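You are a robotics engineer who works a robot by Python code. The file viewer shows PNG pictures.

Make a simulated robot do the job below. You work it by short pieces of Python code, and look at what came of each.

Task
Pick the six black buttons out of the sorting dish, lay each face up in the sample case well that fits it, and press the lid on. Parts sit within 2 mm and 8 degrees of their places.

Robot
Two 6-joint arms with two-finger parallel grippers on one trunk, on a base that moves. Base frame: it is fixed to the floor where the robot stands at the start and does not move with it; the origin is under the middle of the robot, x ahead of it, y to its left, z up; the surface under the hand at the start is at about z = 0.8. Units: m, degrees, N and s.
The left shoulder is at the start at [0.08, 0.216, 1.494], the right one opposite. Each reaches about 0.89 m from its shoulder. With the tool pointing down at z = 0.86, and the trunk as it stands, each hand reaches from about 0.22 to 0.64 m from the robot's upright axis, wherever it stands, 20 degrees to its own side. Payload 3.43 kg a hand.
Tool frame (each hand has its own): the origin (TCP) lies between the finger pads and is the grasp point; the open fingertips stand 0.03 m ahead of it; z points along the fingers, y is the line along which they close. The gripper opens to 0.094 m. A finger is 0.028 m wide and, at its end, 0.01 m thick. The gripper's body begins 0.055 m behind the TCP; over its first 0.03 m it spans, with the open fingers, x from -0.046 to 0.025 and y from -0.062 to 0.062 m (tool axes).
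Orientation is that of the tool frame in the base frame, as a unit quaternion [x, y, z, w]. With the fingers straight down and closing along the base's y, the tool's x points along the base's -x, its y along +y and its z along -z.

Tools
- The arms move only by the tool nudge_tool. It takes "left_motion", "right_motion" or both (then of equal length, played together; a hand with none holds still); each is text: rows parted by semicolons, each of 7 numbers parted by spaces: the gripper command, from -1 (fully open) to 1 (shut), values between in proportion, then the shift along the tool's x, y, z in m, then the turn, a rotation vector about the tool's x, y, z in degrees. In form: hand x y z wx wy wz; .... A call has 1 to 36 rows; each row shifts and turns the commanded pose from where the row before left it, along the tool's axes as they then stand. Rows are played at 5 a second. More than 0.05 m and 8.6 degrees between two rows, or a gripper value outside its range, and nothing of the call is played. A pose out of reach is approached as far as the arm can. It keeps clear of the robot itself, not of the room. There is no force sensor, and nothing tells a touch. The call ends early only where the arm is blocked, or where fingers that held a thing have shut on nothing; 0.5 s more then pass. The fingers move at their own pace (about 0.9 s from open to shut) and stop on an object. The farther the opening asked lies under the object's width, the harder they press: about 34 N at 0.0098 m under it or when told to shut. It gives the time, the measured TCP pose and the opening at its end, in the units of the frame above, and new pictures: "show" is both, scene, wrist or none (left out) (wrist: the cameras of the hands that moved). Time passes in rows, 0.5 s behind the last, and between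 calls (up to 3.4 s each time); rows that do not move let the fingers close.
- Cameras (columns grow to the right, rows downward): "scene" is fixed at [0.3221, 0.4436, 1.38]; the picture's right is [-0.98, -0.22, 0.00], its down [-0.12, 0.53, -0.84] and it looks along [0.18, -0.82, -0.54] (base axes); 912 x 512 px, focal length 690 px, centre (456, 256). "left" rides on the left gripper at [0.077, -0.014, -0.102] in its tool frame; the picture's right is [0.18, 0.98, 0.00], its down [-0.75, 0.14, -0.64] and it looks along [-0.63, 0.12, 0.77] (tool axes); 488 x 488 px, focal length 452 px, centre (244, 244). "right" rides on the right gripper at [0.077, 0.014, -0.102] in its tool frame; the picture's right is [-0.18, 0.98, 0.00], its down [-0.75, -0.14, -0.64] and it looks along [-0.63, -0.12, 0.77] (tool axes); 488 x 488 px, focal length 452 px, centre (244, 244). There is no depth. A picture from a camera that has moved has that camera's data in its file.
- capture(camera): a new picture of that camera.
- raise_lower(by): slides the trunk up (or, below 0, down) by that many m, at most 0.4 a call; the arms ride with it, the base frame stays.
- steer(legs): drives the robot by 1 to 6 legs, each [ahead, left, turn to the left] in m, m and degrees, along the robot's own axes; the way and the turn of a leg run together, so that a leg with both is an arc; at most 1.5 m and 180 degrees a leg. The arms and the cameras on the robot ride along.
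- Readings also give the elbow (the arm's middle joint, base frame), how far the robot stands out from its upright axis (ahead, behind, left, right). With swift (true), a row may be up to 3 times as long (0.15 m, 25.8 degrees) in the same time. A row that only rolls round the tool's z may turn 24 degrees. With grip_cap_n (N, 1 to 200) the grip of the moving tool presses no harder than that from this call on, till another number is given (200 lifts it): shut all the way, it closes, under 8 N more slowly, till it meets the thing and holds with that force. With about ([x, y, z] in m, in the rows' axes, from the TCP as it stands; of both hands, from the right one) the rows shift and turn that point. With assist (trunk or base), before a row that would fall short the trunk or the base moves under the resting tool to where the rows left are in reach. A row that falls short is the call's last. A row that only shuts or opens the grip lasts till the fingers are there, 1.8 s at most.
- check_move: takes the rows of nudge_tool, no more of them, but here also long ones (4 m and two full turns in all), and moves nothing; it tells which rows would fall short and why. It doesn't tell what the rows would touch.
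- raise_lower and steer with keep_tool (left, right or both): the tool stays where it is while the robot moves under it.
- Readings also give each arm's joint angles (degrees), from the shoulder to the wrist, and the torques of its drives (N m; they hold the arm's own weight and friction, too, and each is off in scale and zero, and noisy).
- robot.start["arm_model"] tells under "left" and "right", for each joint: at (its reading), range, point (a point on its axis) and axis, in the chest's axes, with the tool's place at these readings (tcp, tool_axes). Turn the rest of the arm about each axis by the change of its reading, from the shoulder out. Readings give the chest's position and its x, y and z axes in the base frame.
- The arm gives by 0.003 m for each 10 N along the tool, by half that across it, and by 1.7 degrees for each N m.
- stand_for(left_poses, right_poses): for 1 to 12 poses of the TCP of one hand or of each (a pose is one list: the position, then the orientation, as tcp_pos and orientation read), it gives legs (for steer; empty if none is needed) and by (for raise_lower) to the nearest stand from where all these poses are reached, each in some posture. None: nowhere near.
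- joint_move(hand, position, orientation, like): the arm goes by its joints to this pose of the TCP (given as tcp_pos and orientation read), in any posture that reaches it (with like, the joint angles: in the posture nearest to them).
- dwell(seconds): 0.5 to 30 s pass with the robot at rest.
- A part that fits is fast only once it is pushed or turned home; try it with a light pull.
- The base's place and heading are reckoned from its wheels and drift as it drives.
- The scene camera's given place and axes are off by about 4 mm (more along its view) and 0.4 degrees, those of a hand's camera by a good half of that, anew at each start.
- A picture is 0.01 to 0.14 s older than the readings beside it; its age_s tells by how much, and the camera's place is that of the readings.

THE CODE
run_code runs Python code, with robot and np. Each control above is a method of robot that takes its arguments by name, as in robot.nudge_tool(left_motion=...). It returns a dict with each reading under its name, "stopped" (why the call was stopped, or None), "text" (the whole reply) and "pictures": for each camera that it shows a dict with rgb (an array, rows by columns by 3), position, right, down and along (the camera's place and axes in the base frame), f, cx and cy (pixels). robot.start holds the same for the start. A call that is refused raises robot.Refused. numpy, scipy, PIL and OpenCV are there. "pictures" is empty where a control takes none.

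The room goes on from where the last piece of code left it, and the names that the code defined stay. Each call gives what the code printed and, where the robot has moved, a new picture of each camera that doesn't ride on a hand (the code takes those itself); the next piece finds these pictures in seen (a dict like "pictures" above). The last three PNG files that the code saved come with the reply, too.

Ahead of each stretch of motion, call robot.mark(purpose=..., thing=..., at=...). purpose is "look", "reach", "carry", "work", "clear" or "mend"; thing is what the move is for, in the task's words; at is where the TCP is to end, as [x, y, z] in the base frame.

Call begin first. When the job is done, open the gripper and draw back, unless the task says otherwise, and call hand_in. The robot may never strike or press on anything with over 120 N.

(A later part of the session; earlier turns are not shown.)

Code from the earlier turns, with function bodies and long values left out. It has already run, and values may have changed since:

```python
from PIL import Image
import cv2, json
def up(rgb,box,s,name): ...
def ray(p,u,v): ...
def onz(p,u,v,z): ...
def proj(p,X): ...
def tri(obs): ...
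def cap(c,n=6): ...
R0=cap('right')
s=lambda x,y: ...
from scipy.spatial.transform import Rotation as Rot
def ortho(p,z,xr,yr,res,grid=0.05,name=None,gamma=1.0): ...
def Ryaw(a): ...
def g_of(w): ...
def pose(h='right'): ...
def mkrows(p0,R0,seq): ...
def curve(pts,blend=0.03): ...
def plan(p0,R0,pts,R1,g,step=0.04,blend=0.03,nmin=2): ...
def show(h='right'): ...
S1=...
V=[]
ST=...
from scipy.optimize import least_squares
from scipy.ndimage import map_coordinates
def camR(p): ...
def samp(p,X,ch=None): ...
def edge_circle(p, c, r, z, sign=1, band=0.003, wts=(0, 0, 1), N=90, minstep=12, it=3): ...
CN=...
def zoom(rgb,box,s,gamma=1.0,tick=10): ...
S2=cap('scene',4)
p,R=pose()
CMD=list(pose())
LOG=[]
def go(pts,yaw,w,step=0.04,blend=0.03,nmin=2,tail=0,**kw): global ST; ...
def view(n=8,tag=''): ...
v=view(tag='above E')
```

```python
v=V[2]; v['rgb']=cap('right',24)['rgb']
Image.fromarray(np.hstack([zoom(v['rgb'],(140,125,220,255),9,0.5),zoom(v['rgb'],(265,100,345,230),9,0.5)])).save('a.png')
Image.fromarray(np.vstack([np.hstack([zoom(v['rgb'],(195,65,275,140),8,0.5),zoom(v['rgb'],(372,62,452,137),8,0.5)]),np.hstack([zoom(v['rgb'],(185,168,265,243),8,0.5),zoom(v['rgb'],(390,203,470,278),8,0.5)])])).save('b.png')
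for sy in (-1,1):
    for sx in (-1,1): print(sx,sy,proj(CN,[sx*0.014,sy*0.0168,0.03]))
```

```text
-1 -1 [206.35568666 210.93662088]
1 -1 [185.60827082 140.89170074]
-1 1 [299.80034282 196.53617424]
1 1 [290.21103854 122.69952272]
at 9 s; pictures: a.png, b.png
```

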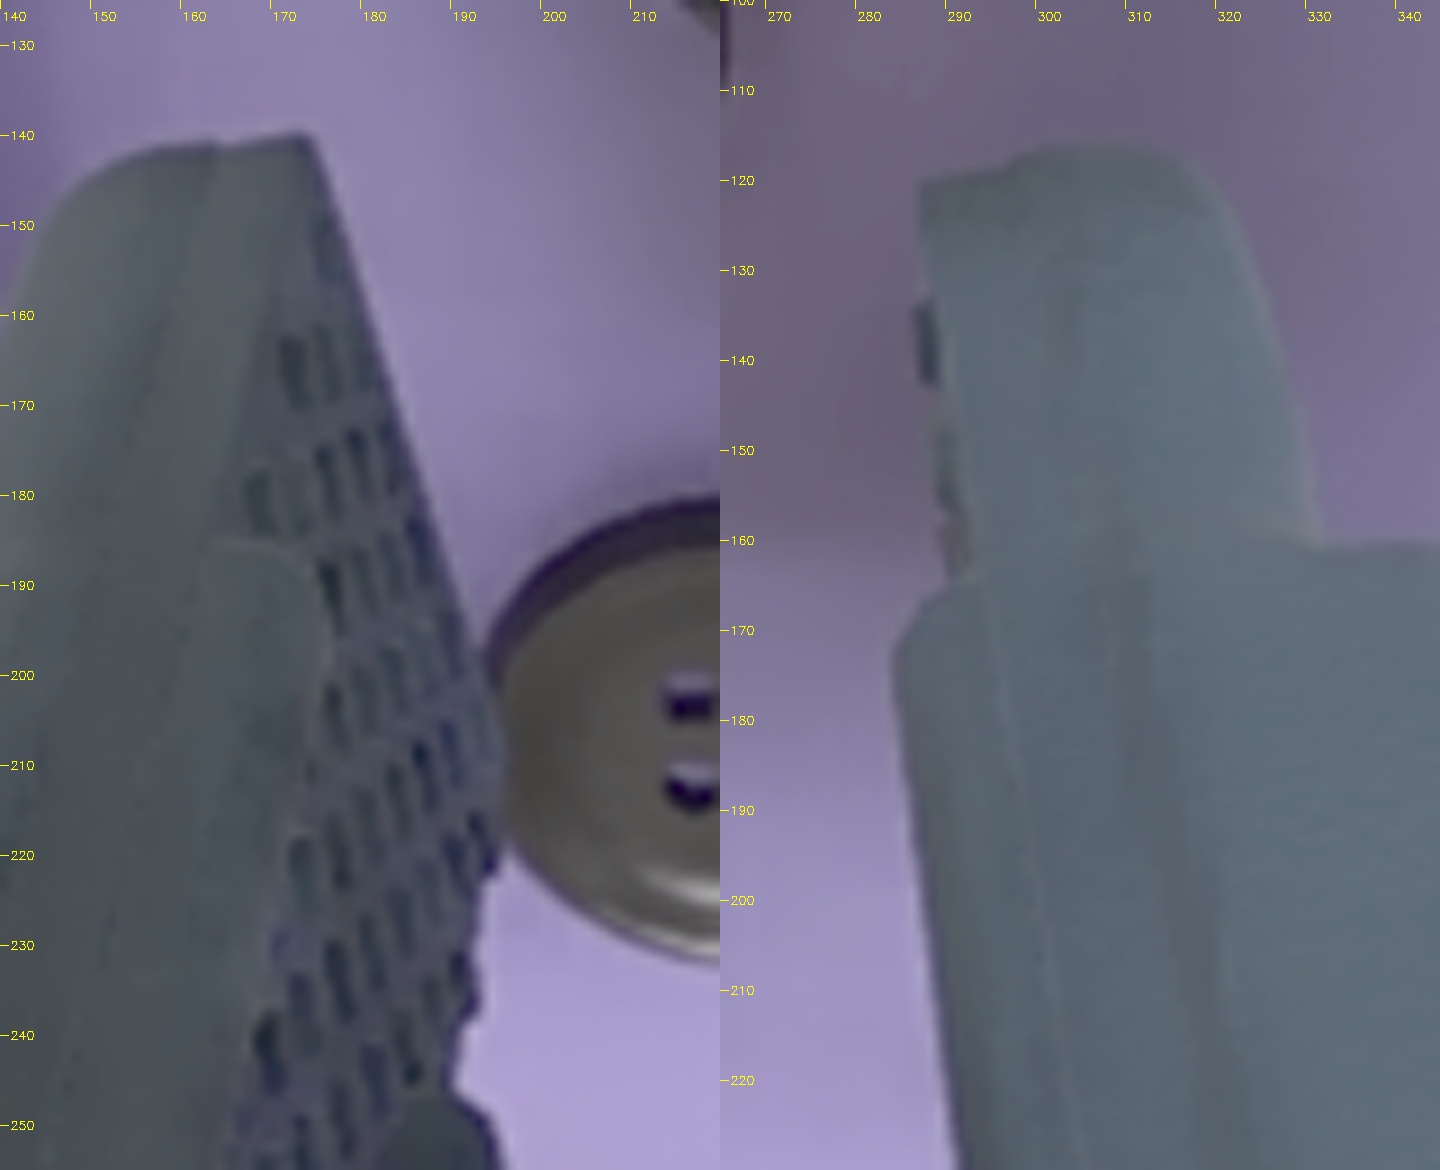

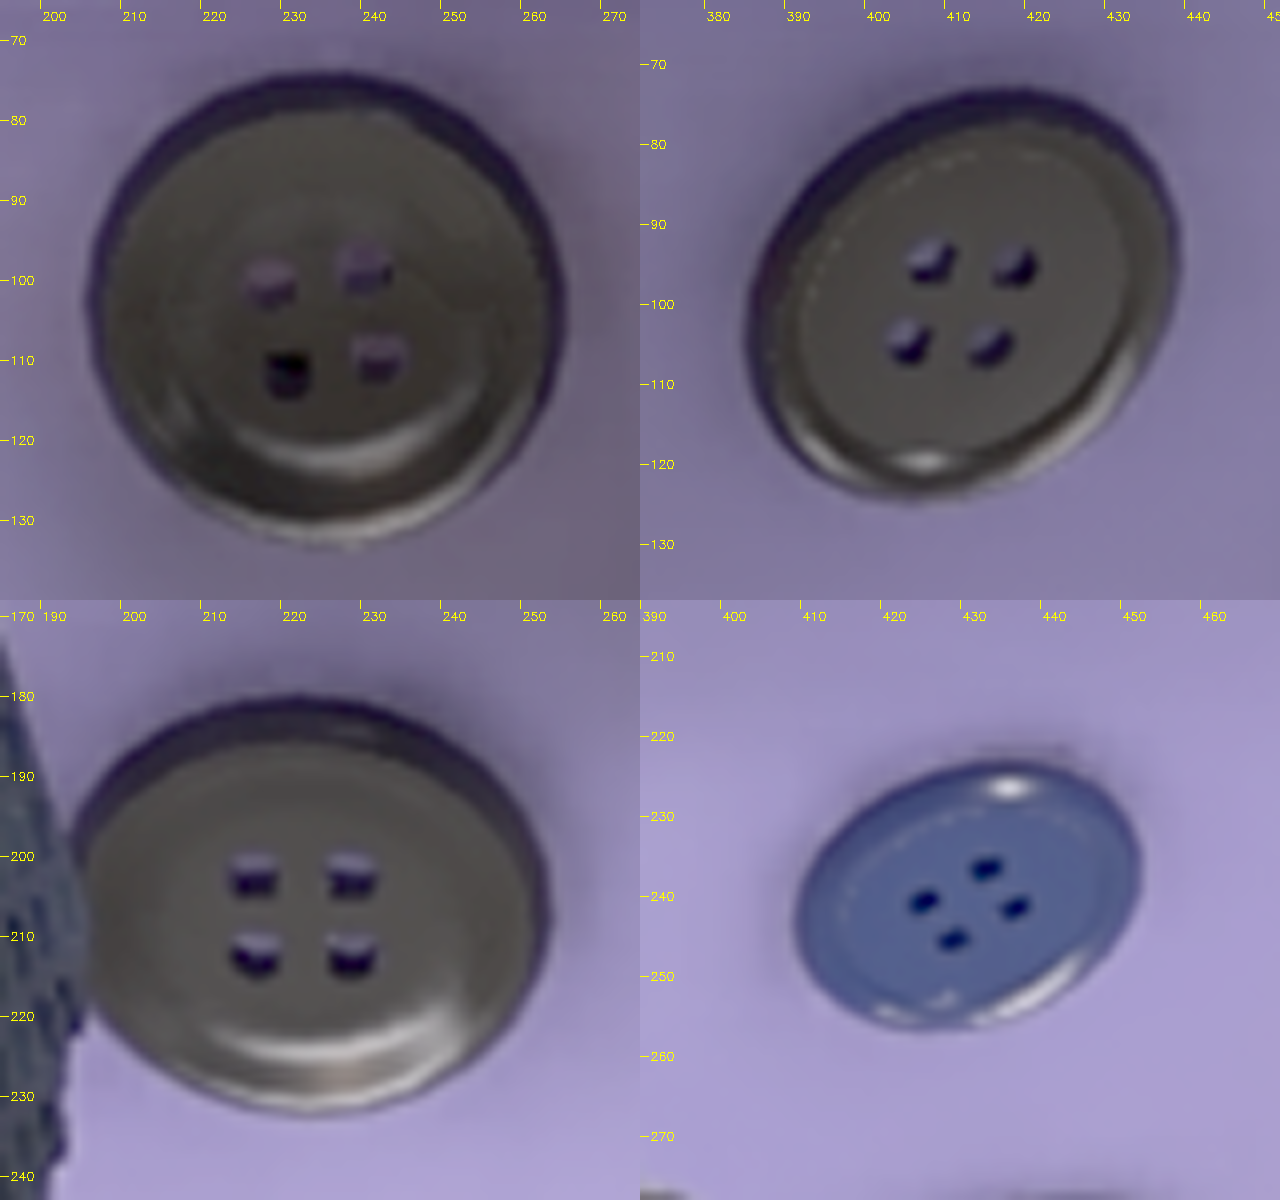

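```python
from scipy.ndimage import gaussian_filter1d
import itertools
# objects: name -> [x,y,nominal radius,kind,channel weights]
B_=(0,0,1);Rr=(1,0,0)
OBJ={'w32':[0.4717,-0.3423,.017,'w',Rr],'w28':[0.4839,-0.3007,.015,'w',Rr],'w25':[0.496,-0.2592,.0135,'w',Rr],'w23':[0.4305,-0.3303,.0125,'w',Rr],'w20':[0.4426,-0.2888,.011,'w',Rr],'w18':[0.4547,-0.2473,.010,'w',Rr],
'A':[0.657,-0.094,.016,'b',B_],'B':[0.623,-0.151,.009,'b',B_],'C':[0.757,-0.216,.0125,'b',B_],'D':[0.5955,-0.241,.010,'b',B_],'E':[0.583,-0.305,.0115,'b',B_],'F':[0.628,-0.3215,.014,'b',B_]}
for n,(x,y),r,w in [('red1',(228,535),.016,B_),('navy1',(314,452),.014,Rr),('red2',(466,443),.0115,B_),('brown1',(585,423),.010,B_),('brown2',(768,422),.014,B_),('green',(535,349),.0115,(.5,0,.5)),('navy2',(651,357),.010,Rr),('navy3',(540,255),.0125,Rr),('red3',(723,243),.009,B_),('red4',(604,184),.0125,B_)]:
    X=onz(*s(x,y),0.805)+[-0.001,0.002,0]; OBJ[n]=[X[0],X[1],r,'c',w]
RC0=Rot.from_matrix(camR(CN)); 
CAL=dict(m=np.array([0,2.,0,0,0,0]),zc=0.816,zb=0.801)
def handcam(m):
    M=(RC0*Rot.from_rotvec(np.radians(m[3:]))).as_matrix()
    return dict(position=CN['position']+m[:3]/1000,right=M[:,0],down=M[:,1],along=M[:,2],f=452.4,cx=244.,cy=244.)
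def toolprior(v):
    Rc=Rot.from_matrix(camR(v))*RC0.inv(); pc=v['position']-Rc.apply(CN['position'])
    Rt=Rot.from_quat(v['quat'])
    return (pc+v['tcp'])/2, Rot.concatenate([Rc,Rt]).mean()
def toolpose(v,d=None):
    if 'prior' not in v: v['prior']=toolprior(v)
    d=v.get('d',np.zeros(6)) if d is None else d
    return v['prior'][0]+d[:3]/1000, Rot.from_rotvec(np.radians(d[3:]))*v['prior'][1]
def camof(v,m=None,d=None):
    if v.get('scene'):
        d=v.get('d',np.zeros(6)) if d is None else d
        M=(Rot.from_rotvec(np.radians(d[3:]))*Rot.from_matrix(camR(v))).as_matrix(); pos=v['position']+d[:3]/1000
    else:
        h=handcam(CAL['m'] if m is None else m); p,R=toolpose(v,d); M=R.as_matrix()@camR(h); pos=p+R.apply(h['position'])
    return dict(position=pos,right=M[:,0],down=M[:,1],along=M[:,2],f=v['f'],cx=v['cx'],cy=v['cy'],rgb=v['rgb'])
def fmask(w):
    h=handcam(CAL['m']); M=np.zeros((488,488),np.uint8)
    for sy in (-1,1):
        for xs,ys,zs in [((-.0145,.0145),(w/2,w/2+.014),(.01,.0315)),((-.018,.018),(w/2-.002,w/2+.022),(-.05,.014))]:
            P=np.array([[x,sy*y,z] for x in xs for y in ys for z in zs]); cv2.fillConvexPoly(M,cv2.convexHull(proj(h,P).astype(np.int32)),1)
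    cv2.fillConvexPoly(M,np.array([[0,340],[488,282],[488,488],[0,488]],np.int32),1)
    return cv2.dilate(M,np.ones((5,5),np.uint8))
def detect(v,names=None,band=0.004,skip=(),minfrac=0.55,verbose=True,extra=None):
    c=camof(v); v.setdefault('obs',{})
    M=None if v.get('scene') else fmask(v['w'])
    if extra is not None: M=M|extra
    H,W=v['rgb'].shape[:2]
    def vis(uv):
        ok=(uv[:,0]>2)&(uv[:,0]<W-2)&(uv[:,1]>2)&(uv[:,1]<H-2)
        if M is not None: ok&=M[np.clip(uv[:,1].astype(int),0,H-1),np.clip(uv[:,0].astype(int),0,W-1)]==0
        return ok
    for n in (names or OBJ):
        if n in skip: continue
        x,y,r,k,w=OBJ[n]; z=CAL['zc'] if k=='w' else CAL['zb']
        th=np.linspace(0,6.28,40); X=np.c_[x+r*np.cos(th),y+r*np.sin(th),np.full(40,z)]
        if (X[0]-c['position'])@c['along']<0.05 or vis(proj(c,X)).mean()<minfrac: continue
        try: cc,rr,uv=edge_circle(c,(x,y),r,z,wts=w,band=band,it=4,N=60,minstep=8)
        except Exception as e: continue
        uv=uv[vis(uv)]
        good=len(uv)>=25 and abs(rr-r)<0.0012
        if verbose: print('   ',n,((cc-[x,y])*1000).round(2),'d',round(rr*2000,2),len(uv),'' if good else 'REJ')
        if good: v['obs'][n]=uv
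S1['scene']=True; S1['d']=np.array([-2,4,-2,0,0,0.]); R0['w']=0.094; R0['pre']=True
for v in [S1,R0]+V:
    print(v.get('tag')); detect(v,band=0.005,skip=('D','E') if v is R0 else ())
FING=[(0.094,1,-1,85.8,155.5),(0.094,-1,-1,115.7,221.5),(0.094,1,1,386.4,103.6),(0.094,-1,1,385.1,182.5),(0.0337,1,-1,174.6,139.6),(0.0337,1,1,286.7,120.4)]
def rays(c,uv): return c['along']+np.outer((uv[:,0]-c['cx'])/c['f'],c['right'])+np.outer((uv[:,1]-c['cy'])/c['f'],c['down'])
def circ_res(c,uv,x,y,z,r,a=0):
    D=rays(c,uv); t=(z-c['position'][2])/D[:,2]; X=c['position']+D*t[:,None]
    n=X[:,:2]-[x,y]; rho=np.linalg.norm(n,axis=1); n/=rho[:,None]
    sn=np.abs(D[:,2])/np.hypot(D[:,2],(D[:,:2]*n).sum(1))
    return ((rho-(r-a))*sn-a)/t*c['f']
def BA(views,verbose=True):
    names=[n for n in OBJ if any(n in v.get('obs',{}) for v in views)]
    x0=np.r_[CAL['m'],CAL['zc']*1000,CAL['zb']*1000,CAL.get('ex',[1,0,0,0,0,0,0,1.2,14]),np.concatenate([v.get('d',np.zeros(6)) for v in views]),np.concatenate([np.array(OBJ[n][:2])*1000 for n in names])]
    def res(x,out=False):
        m=x[:6];zc=x[6]/1000;zb=x[7]/1000;ex=x[8:17];ds=x[17:17+6*len(views)].reshape(-1,6);xy=dict(zip(names,x[17+6*len(views):].reshape(-1,2)/1000))
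        R=[m[:3]/2.0,m[3:]/0.22,ex[1:7]/0.4,[(ex[8]-14)/0.5]]
        h=handcam(m)
        for w,sx,sy,u,vv in FING: R.append((proj(h,[sx*ex[8]/1000,sy*(w/2+ex[7]/1000),0.03])-[u,vv])/0.4)
        for v,d in zip(views,ds):
            sc=v.get('scene')
            R.append(d/([5,5,5,.4,.4,.4] if sc else [1.5,1.5,.5,.1,.1,.2] if v.get('pre') else [.5,.5,.4,.07,.07,.07]))
            c=camof(v,m,d); rs=[]
            for n,uv in v.get('obs',{}).items():
                r,k=OBJ[n][2:4]; bias=ex[1+'wbc'.index(k)+(3 if sc else 0)]
                if k=='w': e=circ_res(c,uv,*xy[n],zc,r-0.001+ex[0]/1000)
                else: e=circ_res(c,uv,*xy[n],zb+(r-0.0115)*0.12,r,r*0.13)
                R.append((e-bias)/0.6); rs.append(e-bias)
            if out and rs: print(v.get('tag'),d.round(2),'rms',np.sqrt(np.mean(np.concatenate(rs)**2)).round(2))
        return np.concatenate(R)
    so=least_squares(res,x0,method='lm'); x=so.x
    sd=np.sqrt(np.diag(np.linalg.inv(so.jac.T@so.jac)))
    CAL.update(m=x[:6],zc=x[6]/1000,zb=x[7]/1000,ex=x[8:17])
    for v,d in zip(views,x[17:17+6*len(views)].reshape(-1,6)): v['d']=d
    for n,q in zip(names,x[17+6*len(views):].reshape(-1,2)/1000): OBJ[n][:2]=q
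    if verbose:
        res(x,True); print('mount',x[:6].round(2),sd[:6].round(2),'zc,zb',x[6:8].round(2),sd[6:8].round(2),'ex',x[8:17].round(2))
        print({n:np.round(OBJ[n][:2],4).tolist() for n in names if OBJ[n][3]!='c'})
import time; t=time.time(); BA([S1,R0]+V); print(time.time()-t, toolpose(V[2])[0])
```

```text
None
    w32 [ 1.23 -2.4 ] d 33.8 60 
    w28 [ 0.95 -3.34] d 29.76 59 
    w25 [ 0.74 -4.09] d 26.8 60 
    w23 [ 1.41 -2.36] d 24.97 59 
    w20 [ 1.22 -3.07] d 21.71 59 
    w18 [ 1.06 -3.97] d 20.0 60 
    A [-0.16  0.23] d 31.74 50 
    B [-0.7  -0.22] d 17.73 58 
    C [-1.38  0.55] d 24.64 42 
    D [-0.46  0.52] d 19.75 58 
    E [ 0.28 -0.37] d 22.53 41 
    F [-0.04  0.03] d 27.44 42 
    red1 [-0.26  1.28] d 31.95 42 
    navy1 [-0.3  1.2] d 28.17 44 
    red2 [-0.41  1.28] d 22.63 46 
    brown1 [-0.48  1.  ] d 19.8 51 
    brown2 [-0.64  1.3 ] d 28.07 52 
    green [-0.53  1.11] d 23.3 44 
    navy2 [-0.51  0.59] d 19.77 48 
    navy3 [-0.86  1.18] d 22.78 40 
    red3 [-0.84  0.6 ] d 17.76 54 
    red4 [-0.85  1.99] d 24.69 42 
None
    w32 [-0.3   1.43] d 34.32 59 
    w28 [-0.35  1.15] d 30.28 60 
    w23 [-0.38  1.45] d 25.35 60 
    w20 [-0.36  1.4 ] d 22.03 60 
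after steer
    w32 [-0.62  1.49] d 34.71 38 
    w28 [-0.57  1.12] d 30.36 45 
    w25 [-0.64  0.89] d 27.21 60 
    E [-1.26  1.24] d 22.65 47 
    F [-1.17  1.59] d 27.84 50 
    navy3 [-1.95  2.79] d 23.03 47 
    red3 [-2.15  1.45] d 17.7 53 
    red4 [-1.94  3.11] d 24.99 47 
after lower
    w32 [-1.44  1.93] d 34.8 51 
    w28 [-1.27  2.02] d 30.32 51 
    E [-1.01  1.96] d 22.85 35 
    F [-1.59  2.12] d 28.26 35 
above E
    D [-2.77  2.75] d 20.35 52 
    E [-2.98  0.73] d 23.15 46 
    F [-1.95  0.48] d 28.89 39 
    red3 [-2.73  1.04] d 18.13 28 
None [ 0.08  2.68 -3.24 -0.16  0.25 -0.08] rms 0.17
None [ 0.97 -0.12 -0.08 -0.   -0.05 -0.12] rms 0.21
after steer [-1.03  0.1   0.1   0.03  0.01 -0.03] rms 0.3
after lower [ 0.65 -0.35  0.2  -0.01 -0.    0.01] rms 0.37
above E [ 0.27  0.24 -0.23  0.    0.    0.04] rms 0.2
mount [-0.82  1.97  0.5  -0.11  0.13 -0.23] [0.35 0.32 0.49 0.1  0.11 0.07] zc,zb [821.42 804.73] [0.77 0.76] ex [ 8.300e-01  9.000e-02 -4.100e-01 -6.000e-01 -1.000e-02 -3.700e-01
 -3.300e-01  1.100e+00  1.398e+01]
{'w32': [0.4701, -0.3407], 'w28': [0.4819, -0.3001], 'w25': [0.4936, -0.2596], 'w23': [0.4295, -0.329], 'w20': [0.4413, -0.2883], 'w18': [0.4531, -0.2478], 'A': [0.6524, -0.092], 'B': [0.6188, -0.1502], 'C': [0.7505, -0.2133], 'D': [0.5918, -0.2391], 'E': [0.5799, -0.3036], 'F': [0.6244, -0.3195]}
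1.5033092498779297 [ 0.58856064 -0.30401936  0.86654031]
at 9 s; pictures: none, as the robot has not moved
```

```python
def perobj(v):
    c=camof(v)
    for n,uv in v['obs'].items():
        x,y,r,k,_=OBJ[n]
        z=CAL['zc'] if k=='w' else CAL['zb']+(r-0.0115)*0.12
        so=least_squares(lambda a:circ_res(c,uv,a[0]/1000,a[1]/1000,z,a[2]/1000,0 if k=='w' else r*0.13),[x*1000,y*1000,r*1000])
        print('   ',n,(so.x[:2]-[x*1000,y*1000]).round(2),'d',round(so.x[2]*2,2),'rms',np.sqrt(np.mean(so.fun**2)).round(2),'px',uv.mean(0).round())
for v in [R0]+V:
    detect(v,band=0.002,skip=('D','E') if v is R0 else (),verbose=False,minfrac=0.5)
BA([S1,R0]+V)
for v in [R0]+V:
    print(v.get('tag')); perobj(v)
ims=[]
for v in [R0]+V:
    t=zoom(v['rgb'],(188,0,488,330),3,0.7,0)
    for n,uv in v['obs'].items():
        for u in uv: cv2.circle(t,(int(u[0]*3),int(u[1]*3)),1,(0,255,0),-1)
    ims.append(t)
Image.fromarray(np.hstack(ims[1:3])).save('a.png');Image.fromarray(np.hstack([ims[0],ims[3]])).save('b.png')
```

```text
None [-0.11  2.82 -3.41 -0.18  0.25 -0.07] rms 0.17
None [ 0.93 -0.16 -0.07 -0.   -0.05 -0.11] rms 0.22
after steer [-1.04  0.1   0.1   0.03  0.01 -0.03] rms 0.3
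after lower [ 0.66 -0.35  0.18 -0.02 -0.    0.01] rms 0.37
above E [ 0.27  0.23 -0.22  0.01 -0.    0.03] rms 0.22
mount [-0.8   1.97  0.52 -0.12  0.13 -0.22] [0.35 0.31 0.49 0.1  0.11 0.07] zc,zb [821.44 804.72] [0.77 0.76] ex [ 0.81  0.11 -0.42 -0.61 -0.   -0.37 -0.33  1.1  13.98]
{'w32': [0.4701, -0.3407], 'w28': [0.4819, -0.3001], 'w25': [0.4936, -0.2596], 'w23': [0.4295, -0.329], 'w20': [0.4413, -0.2883], 'w18': [0.4531, -0.2478], 'A': [0.6523, -0.0919], 'B': [0.6187, -0.1501], 'C': [0.7505, -0.2132], 'D': [0.5919, -0.2391], 'E': [0.5799, -0.3036], 'F': [0.6244, -0.3195]}
None
    w32 [ 0.02 -0.01] d 33.81 rms 0.22 px [290. 200.]
    w28 [-0.    0.02] d 29.81 rms 0.16 px [342. 204.]
    w23 [ 0.01 -0.01] d 24.91 rms 0.22 px [300. 153.]
    w20 [-0.01 -0.  ] d 21.74 rms 0.23 px [355. 158.]
after steer
    w32 [0.   0.03] d 34.05 rms 0.22 px [263.  28.]
    w28 [-0.03  0.  ] d 29.83 rms 0.22 px [330.  30.]
    w25 [-0.01 -0.  ] d 26.72 rms 0.17 px [398.  29.]
    E [-0.09 -0.05] d 22.26 rms 0.16 px [329. 149.]
    F [-0.08  0.03] d 27.24 rms 0.11 px [315. 196.]
    navy3 [-0.29  0.08] d 22.33 rms 0.09 px [369. 272.]
    red3 [ 0.07 -0.04] d 17.29 rms 0.16 px [344. 230.]
    red4 [ 0.18 -0.05] d 24.23 rms 0.12 px [322. 275.]
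after lower
    w32 [-0.03 -0.  ] d 33.79 rms 0.39 px [270.  71.]
    w28 [-0.02 -0.03] d 29.49 rms 0.37 px [365.  82.]
    E [0.27 0.02] d 22.31 rms 0.25 px [358. 240.]
    F [-0.11  0.05] d 27.26 rms 0.11 px [333. 286.]
above E
    D [0.01 0.  ] d 19.71 rms 0.24 px [410.  97.]
    E [-0.05  0.02] d 22.65 rms 0.15 px [236.  96.]
    F [ 0.05 -0.02] d 27.6 rms 0.12 px [233. 203.]
    red3 [-0.09 -0.24] d 16.93 rms 0.24 px [278. 261.]
    navy2 [-0.09  0.13] d 19.13 rms 0.24 px [442. 230.]
at 9 s; pictures: a.png, b.png
```

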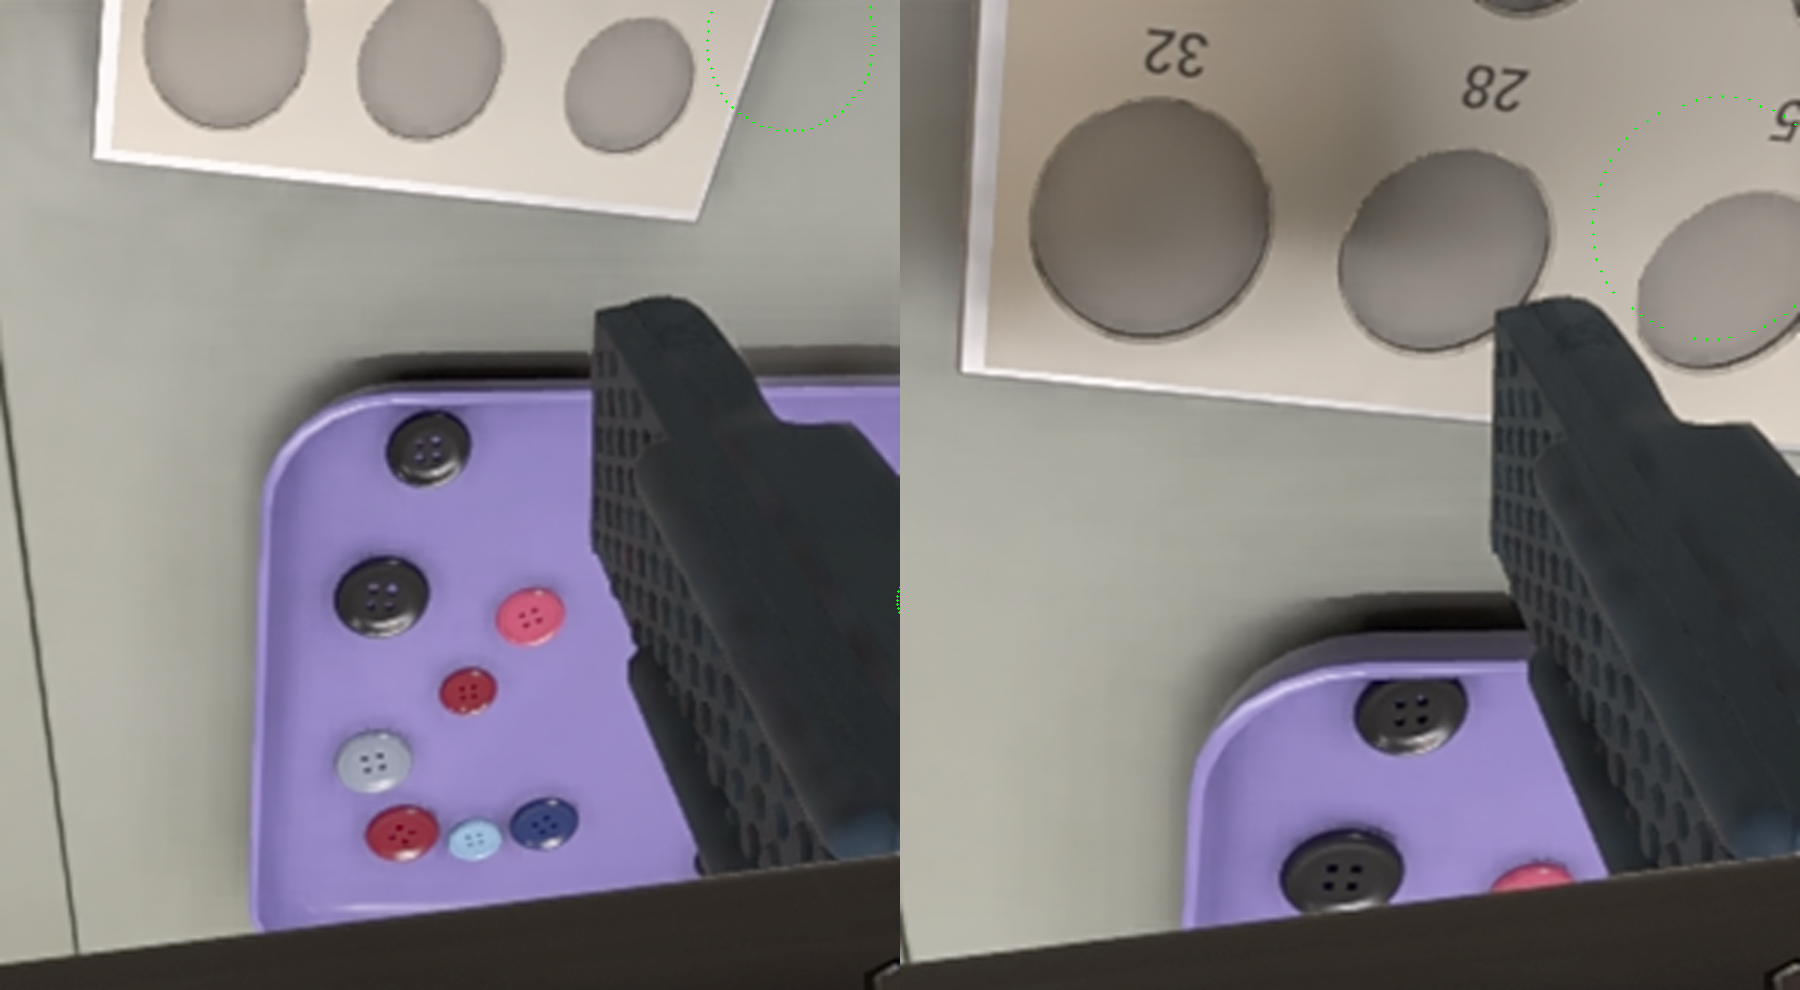

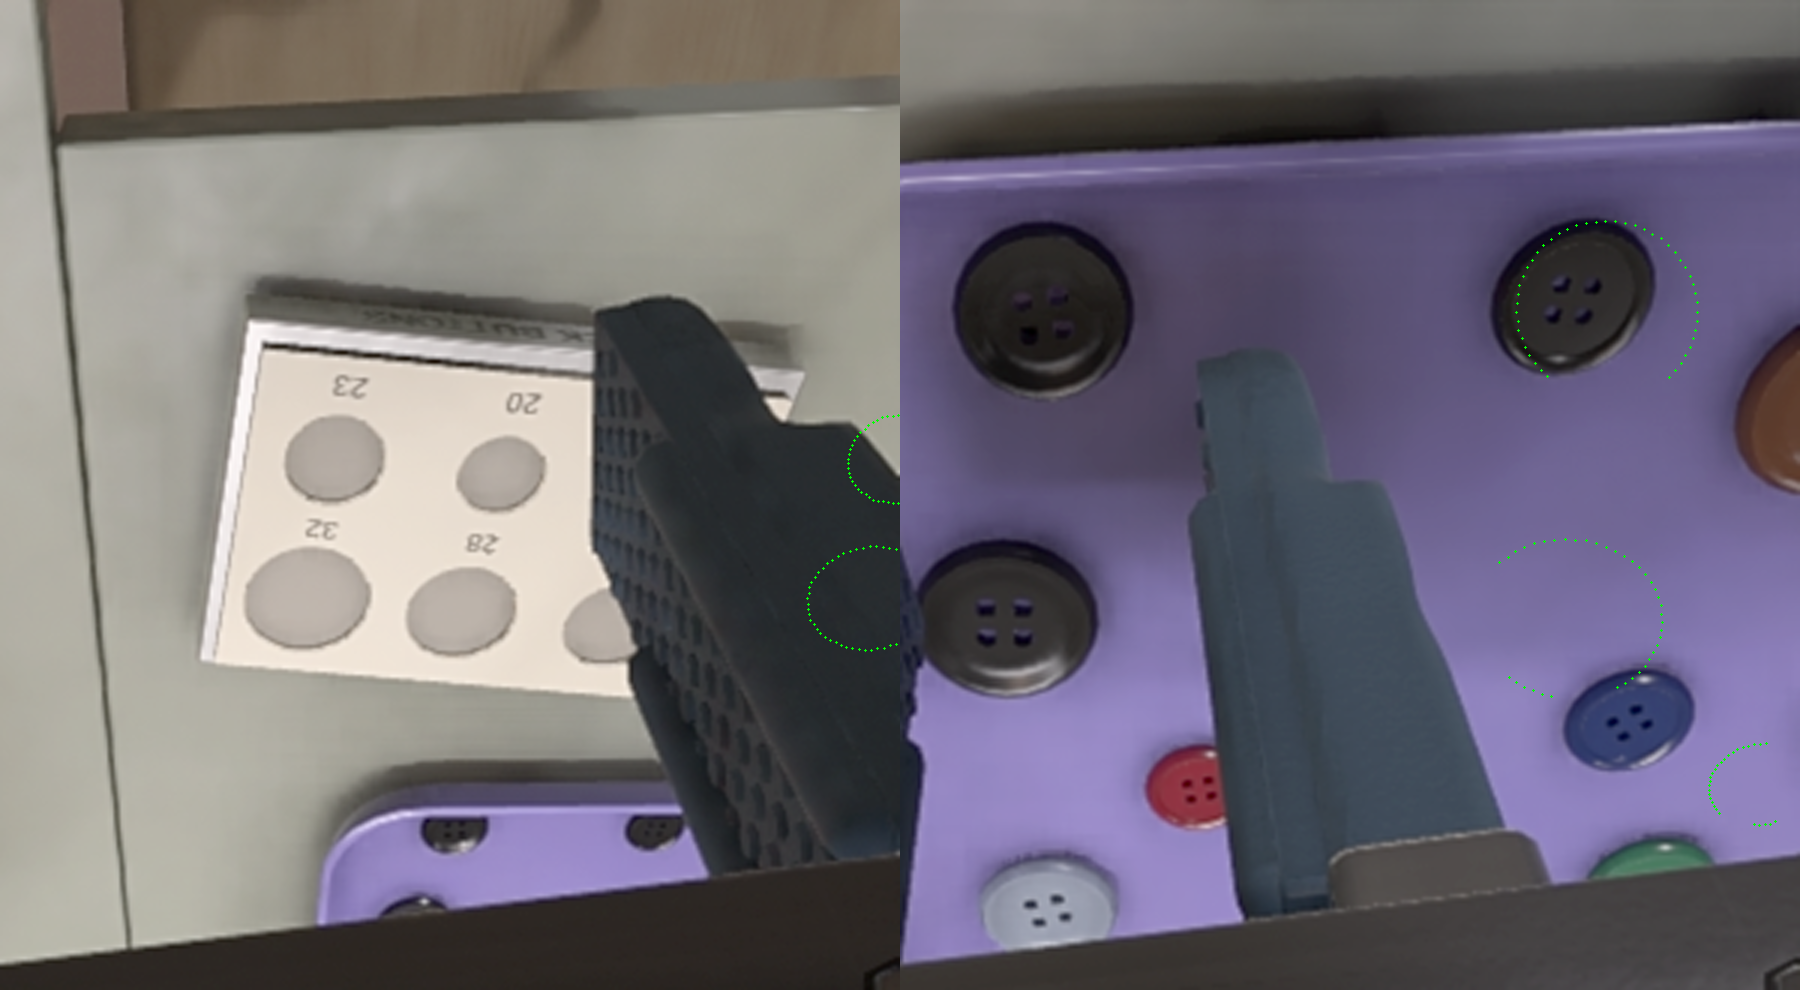

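```python
# rim top line (near side) in three views
for z in (0.815,0.818,0.821,0.824):
    out=[]
    for v,pp in [(V[0],[(188+430/3,392/3),(188+580/3,392/3)]),(V[1],[(188+(1400-900)/3,668/3),(188+(1520-900)/3,666/3)]),(V[2],[(188+(1000-900)/3,168/3),(188+(1700-900)/3,133/3)]),(R0,[(188+420/3,808/3),(188+670/3,806/3)])]:
        a,b=[onz(camof(v),*u,z) for u in pp]; out.append((round(a[0]+(b[0]-a[0])*(-0.29-a[1])/(b[1]-a[1]),4),round(np.degrees(np.arctan2(b[0]-a[0],b[1]-a[1])),1)))
    print(z,out)
def foot(im,xr,yr,res,c,yaw,w,col=(0,255,0)):
    R=Ryaw(yaw)
    for sy in (-1,1):
        P=np.array([np.r_[c,0]+R.apply([x,sy*y,0]) for x,y in [(-.014,w/2),(.014,w/2),(.014,w/2+.011),(-.014,w/2+.011)]])
        cv2.polylines(im,[np.c_[(yr[1]-P[:,1])/res,(xr[1]-P[:,0])/res].round().astype(np.int32)],True,col,1)
xr,yr,res=(0.545,0.66),(-0.36,-0.19),0.00015
ims=[]
for z in (0.803,0.820):
    im=ortho(camof(V[2]),z,xr,yr,res,grid=0.02,gamma=0.7); foot(im,xr,yr,res,(0.585,-0.3036),-2,0.031); foot(im,xr,yr,res,OBJ['D'][:2],-8,0.028); ims.append(im)
Image.fromarray(np.vstack(ims)).save('a.png')
xr,yr,res=(0.54,0.83),(-0.39,-0.04),0.0003
im=ortho(camof(S1),0.803,xr,yr,res,grid=0.05,gamma=1.2,name='b.png')
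```

```text
0.815 [(np.float64(0.5607), np.float64(10.4)), (np.float64(0.5633), np.float64(9.1)), (np.float64(0.5608), np.float64(9.3)), (np.float64(0.5633), np.float64(9.8))]
0.818 [(np.float64(0.5592), np.float64(10.4)), (np.float64(0.561), np.float64(9.1)), (np.float64(0.5598), np.float64(9.3)), (np.float64(0.5604), np.float64(9.8))]
0.821 [(np.float64(0.5577), np.float64(10.4)), (np.float64(0.5586), np.float64(9.1)), (np.float64(0.5589), np.float64(9.3)), (np.float64(0.5576), np.float64(9.8))]
0.824 [(np.float64(0.5562), np.float64(10.4)), (np.float64(0.5563), np.float64(9.1)), (np.float64(0.5579), np.float64(9.3)), (np.float64(0.5547), np.float64(9.8))]
at 9 s; pictures: a.png, b.png
```

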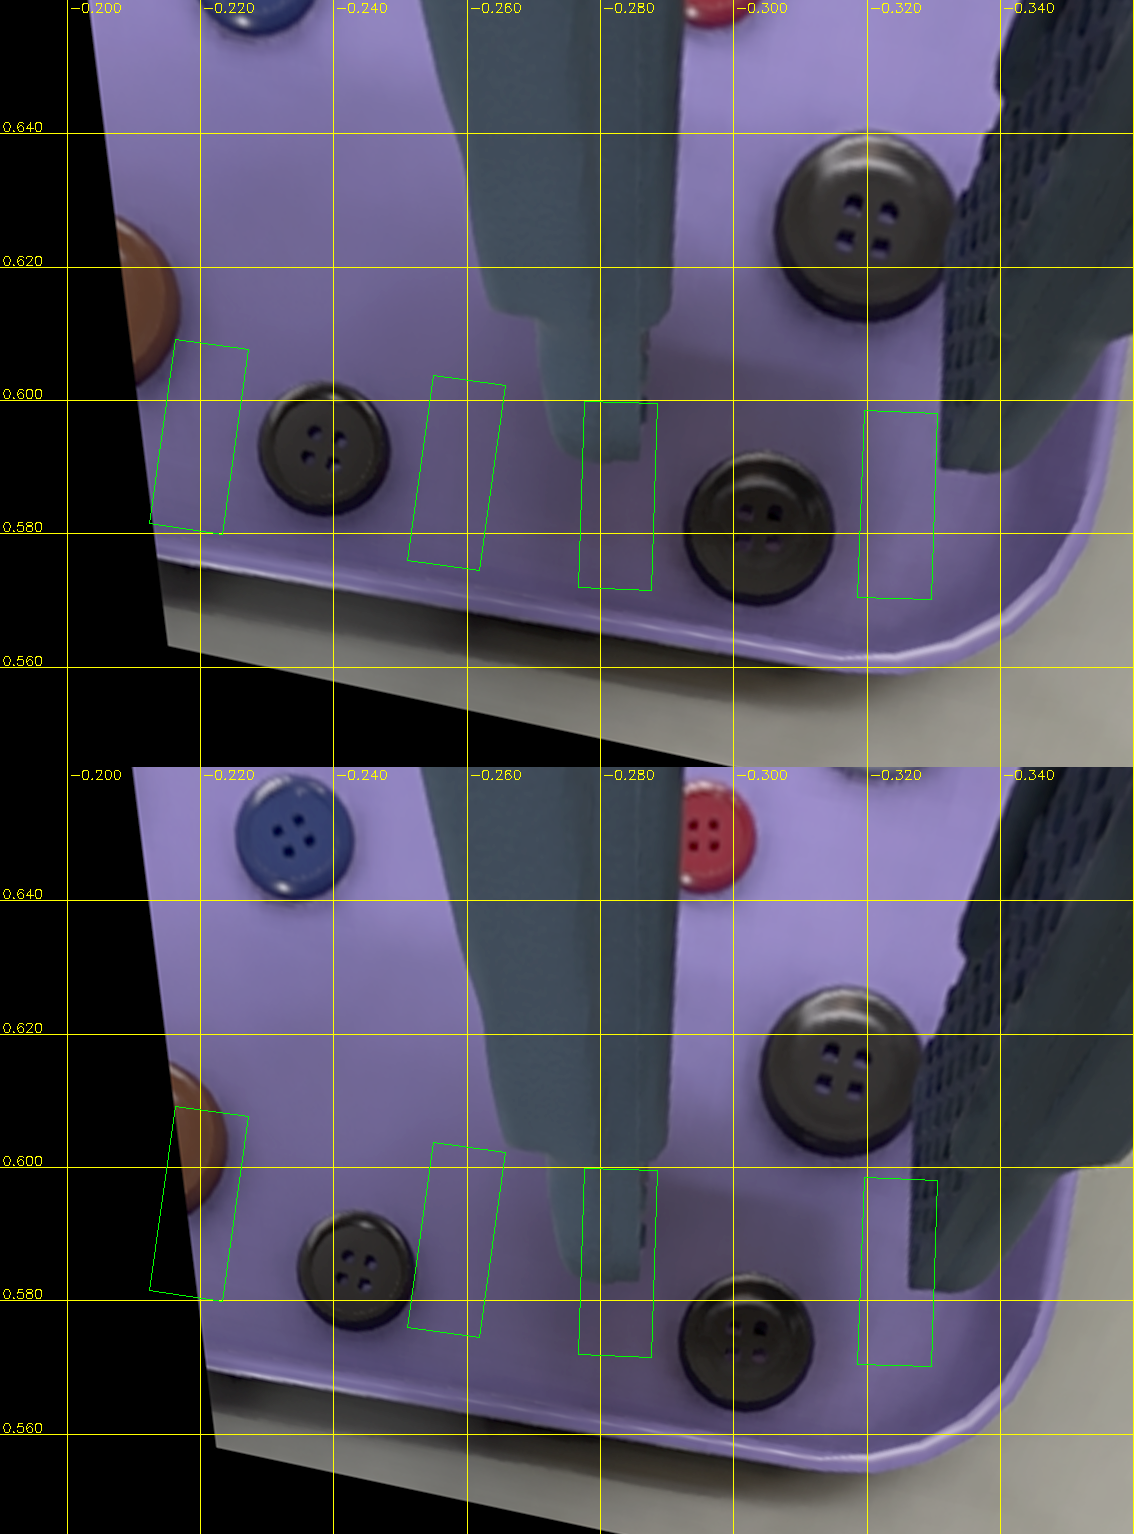

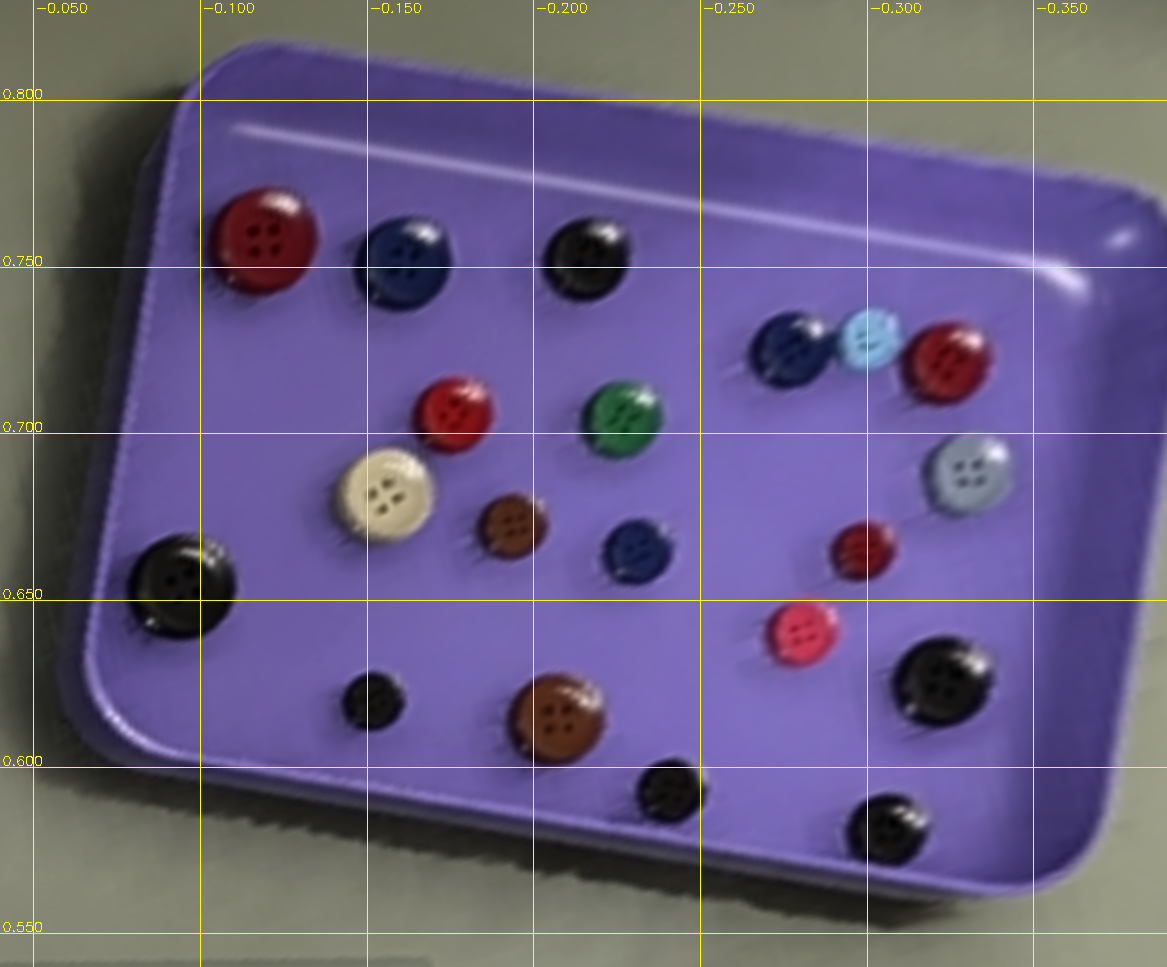

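```python
def off(v=None):
    v=v or V[-1]; return toolpose(v)[0]-v['cmd'][0]
print(off()*1000)
go([np.array([0.5865,-0.3038,0.839])-off()],-2,0.030,step=0.02)
v=view(tag='near E'); detect(v,band=0.003); BA([S1,R0]+V); print(toolpose(v)[0],off()*1000)
Image.fromarray(zoom(v['rgb'],(100,60,400,300),4,0.7,20)).save('a.png')
```

```text
[1.56363916 0.97400093 0.556332  ]
t 9.8 stopped None tcp [ 0.5846 -0.3061  0.8383] rot [-0.11  0.   -1.83] w 0.0302 
  q [13.8, 2.7, 0.0, 97.7, -0.1, -100.2, -12.0] tau [0.49, 8.08, 0.11, 7.54, 0.0, 0.11, -0.06] chest [0.1427, -0.0, 1.3836]
  rows 3 meas-cmd mm [-0.3 -1.3 -0.1]
view 3 near E
    D [-1.64 -1.11] d 19.9 54 
    E [-1.67 -1.04] d 22.6 55 
    F [-1.13 -1.44] d 28.61 33 
None [ 0.08  3.13 -4.73 -0.24  0.25 -0.1 ] rms 0.17
None [ 0.73 -0.13  0.01  0.01 -0.06 -0.12] rms 0.22
after steer [-1.23  0.04  0.19  0.03 -0.01 -0.03] rms 0.3
after lower [ 0.3  -0.59  0.11 -0.03 -0.02  0.01] rms 0.38
above E [-0.18 -0.11 -0.26  0.    0.    0.02] rms 0.22
near E [ 1.03  0.64 -0.02 -0.    0.05  0.01] rms 0.34
mount [-1.07  2.27  0.37 -0.03  0.01 -0.27] [0.34 0.28 0.49 0.09 0.1  0.06] zc,zb [820.96 804.21] [0.68 0.66] ex [ 0.85  0.06 -0.43 -0.6  -0.02 -0.37 -0.33  1.11 13.97]
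{'w32': [0.4698, -0.341], 'w28': [0.4817, -0.3004], 'w25': [0.4933, -0.2598], 'w23': [0.4292, -0.3293], 'w20': [0.441, -0.2886], 'w18': [0.4528, -0.248], 'A': [0.652, -0.0922], 'B': [0.6184, -0.1504], 'C': [0.7502, -0.2137], 'D': [0.5916, -0.2394], 'E': [0.5795, -0.304], 'F': [0.6242, -0.3199]}
[ 0.58558188 -0.30492439  0.83845961] [ 0.64552259 -0.15038609  0.01594671]
at 10 s; pictures: scene, a.png
```

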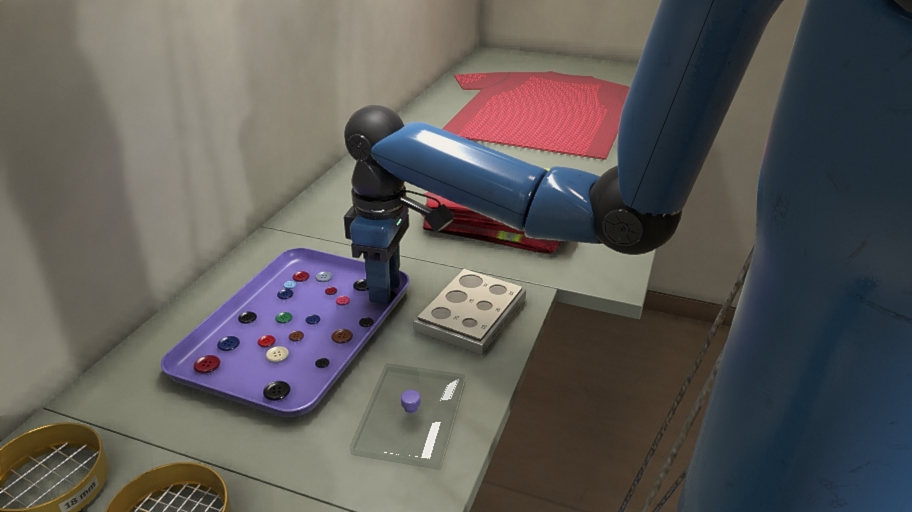

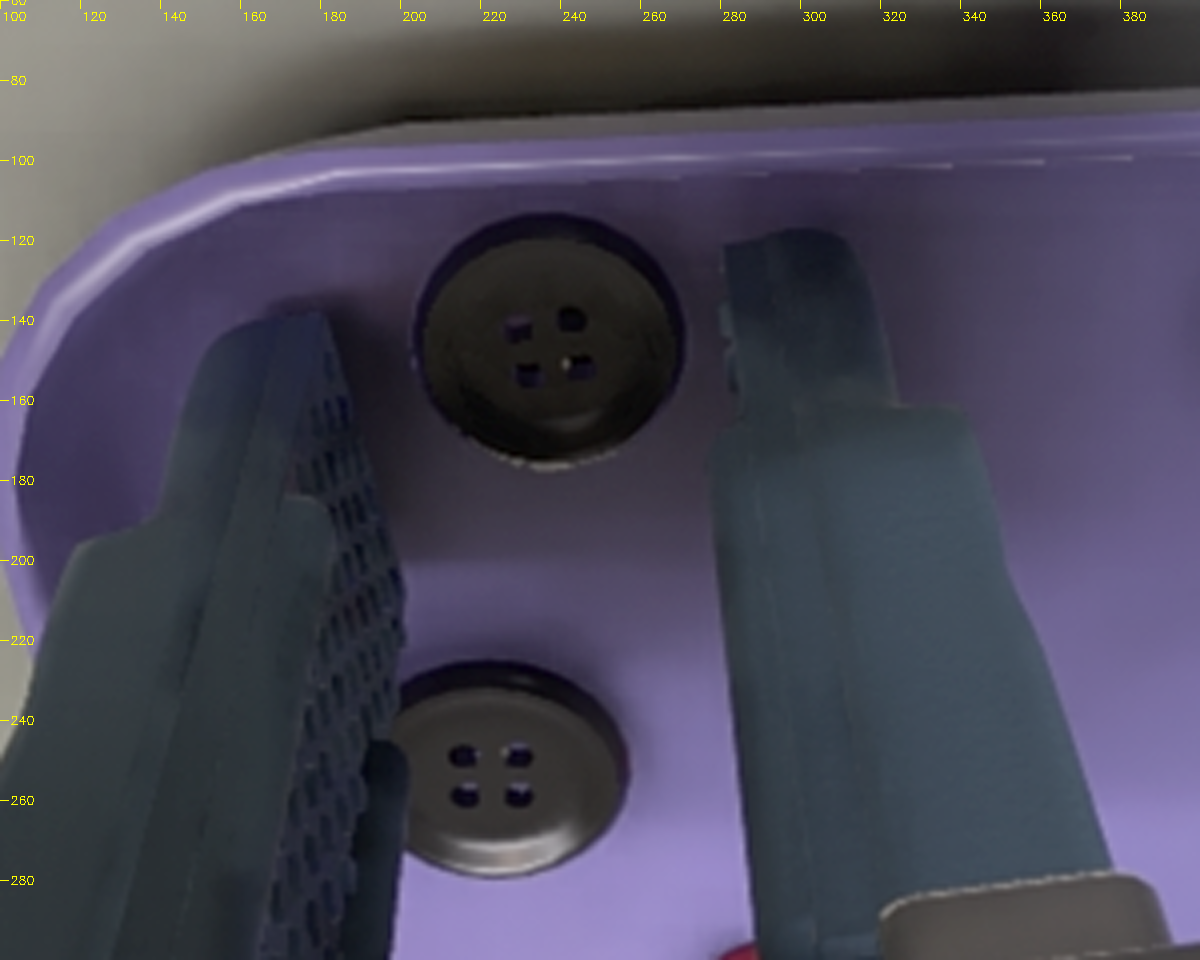

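```python
def grip(w,cap_n=None):
    global ST
    kw={} if cap_n is None else dict(grip_cap_n=cap_n)
    ST=robot.nudge_tool(right_motion="%.4f 0 0 0 0 0 0"%g_of(w),**kw); show(); print('  meas-cmd mm',((pose()[0]-CMD[0])*1000).round(1))
go([np.array([0.5864,-0.3042,0.8330])-off()],-2,0.030,step=0.02)
v=view(tag='at E'); detect(v,band=0.003); BA([S1,R0]+V); print(toolpose(v)[0],off()*1000)
Image.fromarray(zoom(v['rgb'],(100,60,400,300),4,0.7,20)).save('a.png')
if toolpose(v)[0][2]-0.03<CAL['zb']-0.0004:
    grip(0,12)
    HE=cap('right',8); Image.fromarray(zoom(HE['rgb'],(100,60,400,300),4,0.7,20)).save('b.png')
```

```text
t 10.5 stopped None tcp [ 0.5866 -0.304   0.8333] rot [-0.11  0.   -1.83] w 0.0303 
  q [13.6, 2.7, 0.0, 96.8, -0.1, -99.3, -11.8] tau [0.27, 7.78, 0.12, 7.37, 0.04, -0.02, -0.03] chest [0.1427, -0.0, 1.3836]
  rows 2 meas-cmd mm [0.8 0.  0.3]
view 4 at E
    D [-0.5  -0.17] d 19.97 53 
    E [-0.46  0.04] d 22.74 58 
    F [-0.22 -0.8 ] d 29.18 34 
None [ 0.25  3.4  -5.14 -0.26  0.26 -0.12] rms 0.17
None [ 0.73 -0.05  0.07  0.02 -0.07 -0.13] rms 0.22
after steer [-1.22  0.08  0.25  0.03 -0.02 -0.03] rms 0.3
after lower [ 0.23 -0.6   0.11 -0.03 -0.02  0.01] rms 0.39
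above E [-0.26 -0.12 -0.33 -0.   -0.    0.01] rms 0.22
near E [ 0.92  0.61 -0.13 -0.01  0.03 -0.01] rms 0.33
at E [ 0.26 -0.01  0.09 -0.01  0.05  0.04] rms 0.29
mount [-1.2   2.36  0.3   0.02 -0.03 -0.29] [0.33 0.26 0.48 0.08 0.09 0.06] zc,zb [820.74 803.97] [0.65 0.62] ex [ 0.88  0.04 -0.42 -0.6  -0.03 -0.37 -0.33  1.11 13.96]
{'w32': [0.4697, -0.3411], 'w28': [0.4816, -0.3004], 'w25': [0.4933, -0.2598], 'w23': [0.4291, -0.3293], 'w20': [0.4409, -0.2886], 'w18': [0.4528, -0.248], 'A': [0.652, -0.0922], 'B': [0.6184, -0.1504], 'C': [0.7501, -0.2137], 'D': [0.5915, -0.2393], 'E': [0.5795, -0.304], 'F': [0.6242, -0.32]}
[ 0.58646752 -0.30380878  0.83354209] [0.71303958 0.24083693 0.55803287]
t 11.6 stopped None tcp [ 0.5867 -0.3037  0.8332] rot [ 0.    0.   -2.18] w 0.0223 
  q [13.5, 2.8, 0.0, 96.7, -0.1, -99.4, -11.4] tau [0.43, 8.39, 0.29, 6.87, 0.04, 0.0, 0.0] chest [0.1426, 0.0001, 1.3836]
  meas-cmd mm [0.9 0.3 0.2]
at 12 s; pictures: scene, a.png, b.png
```

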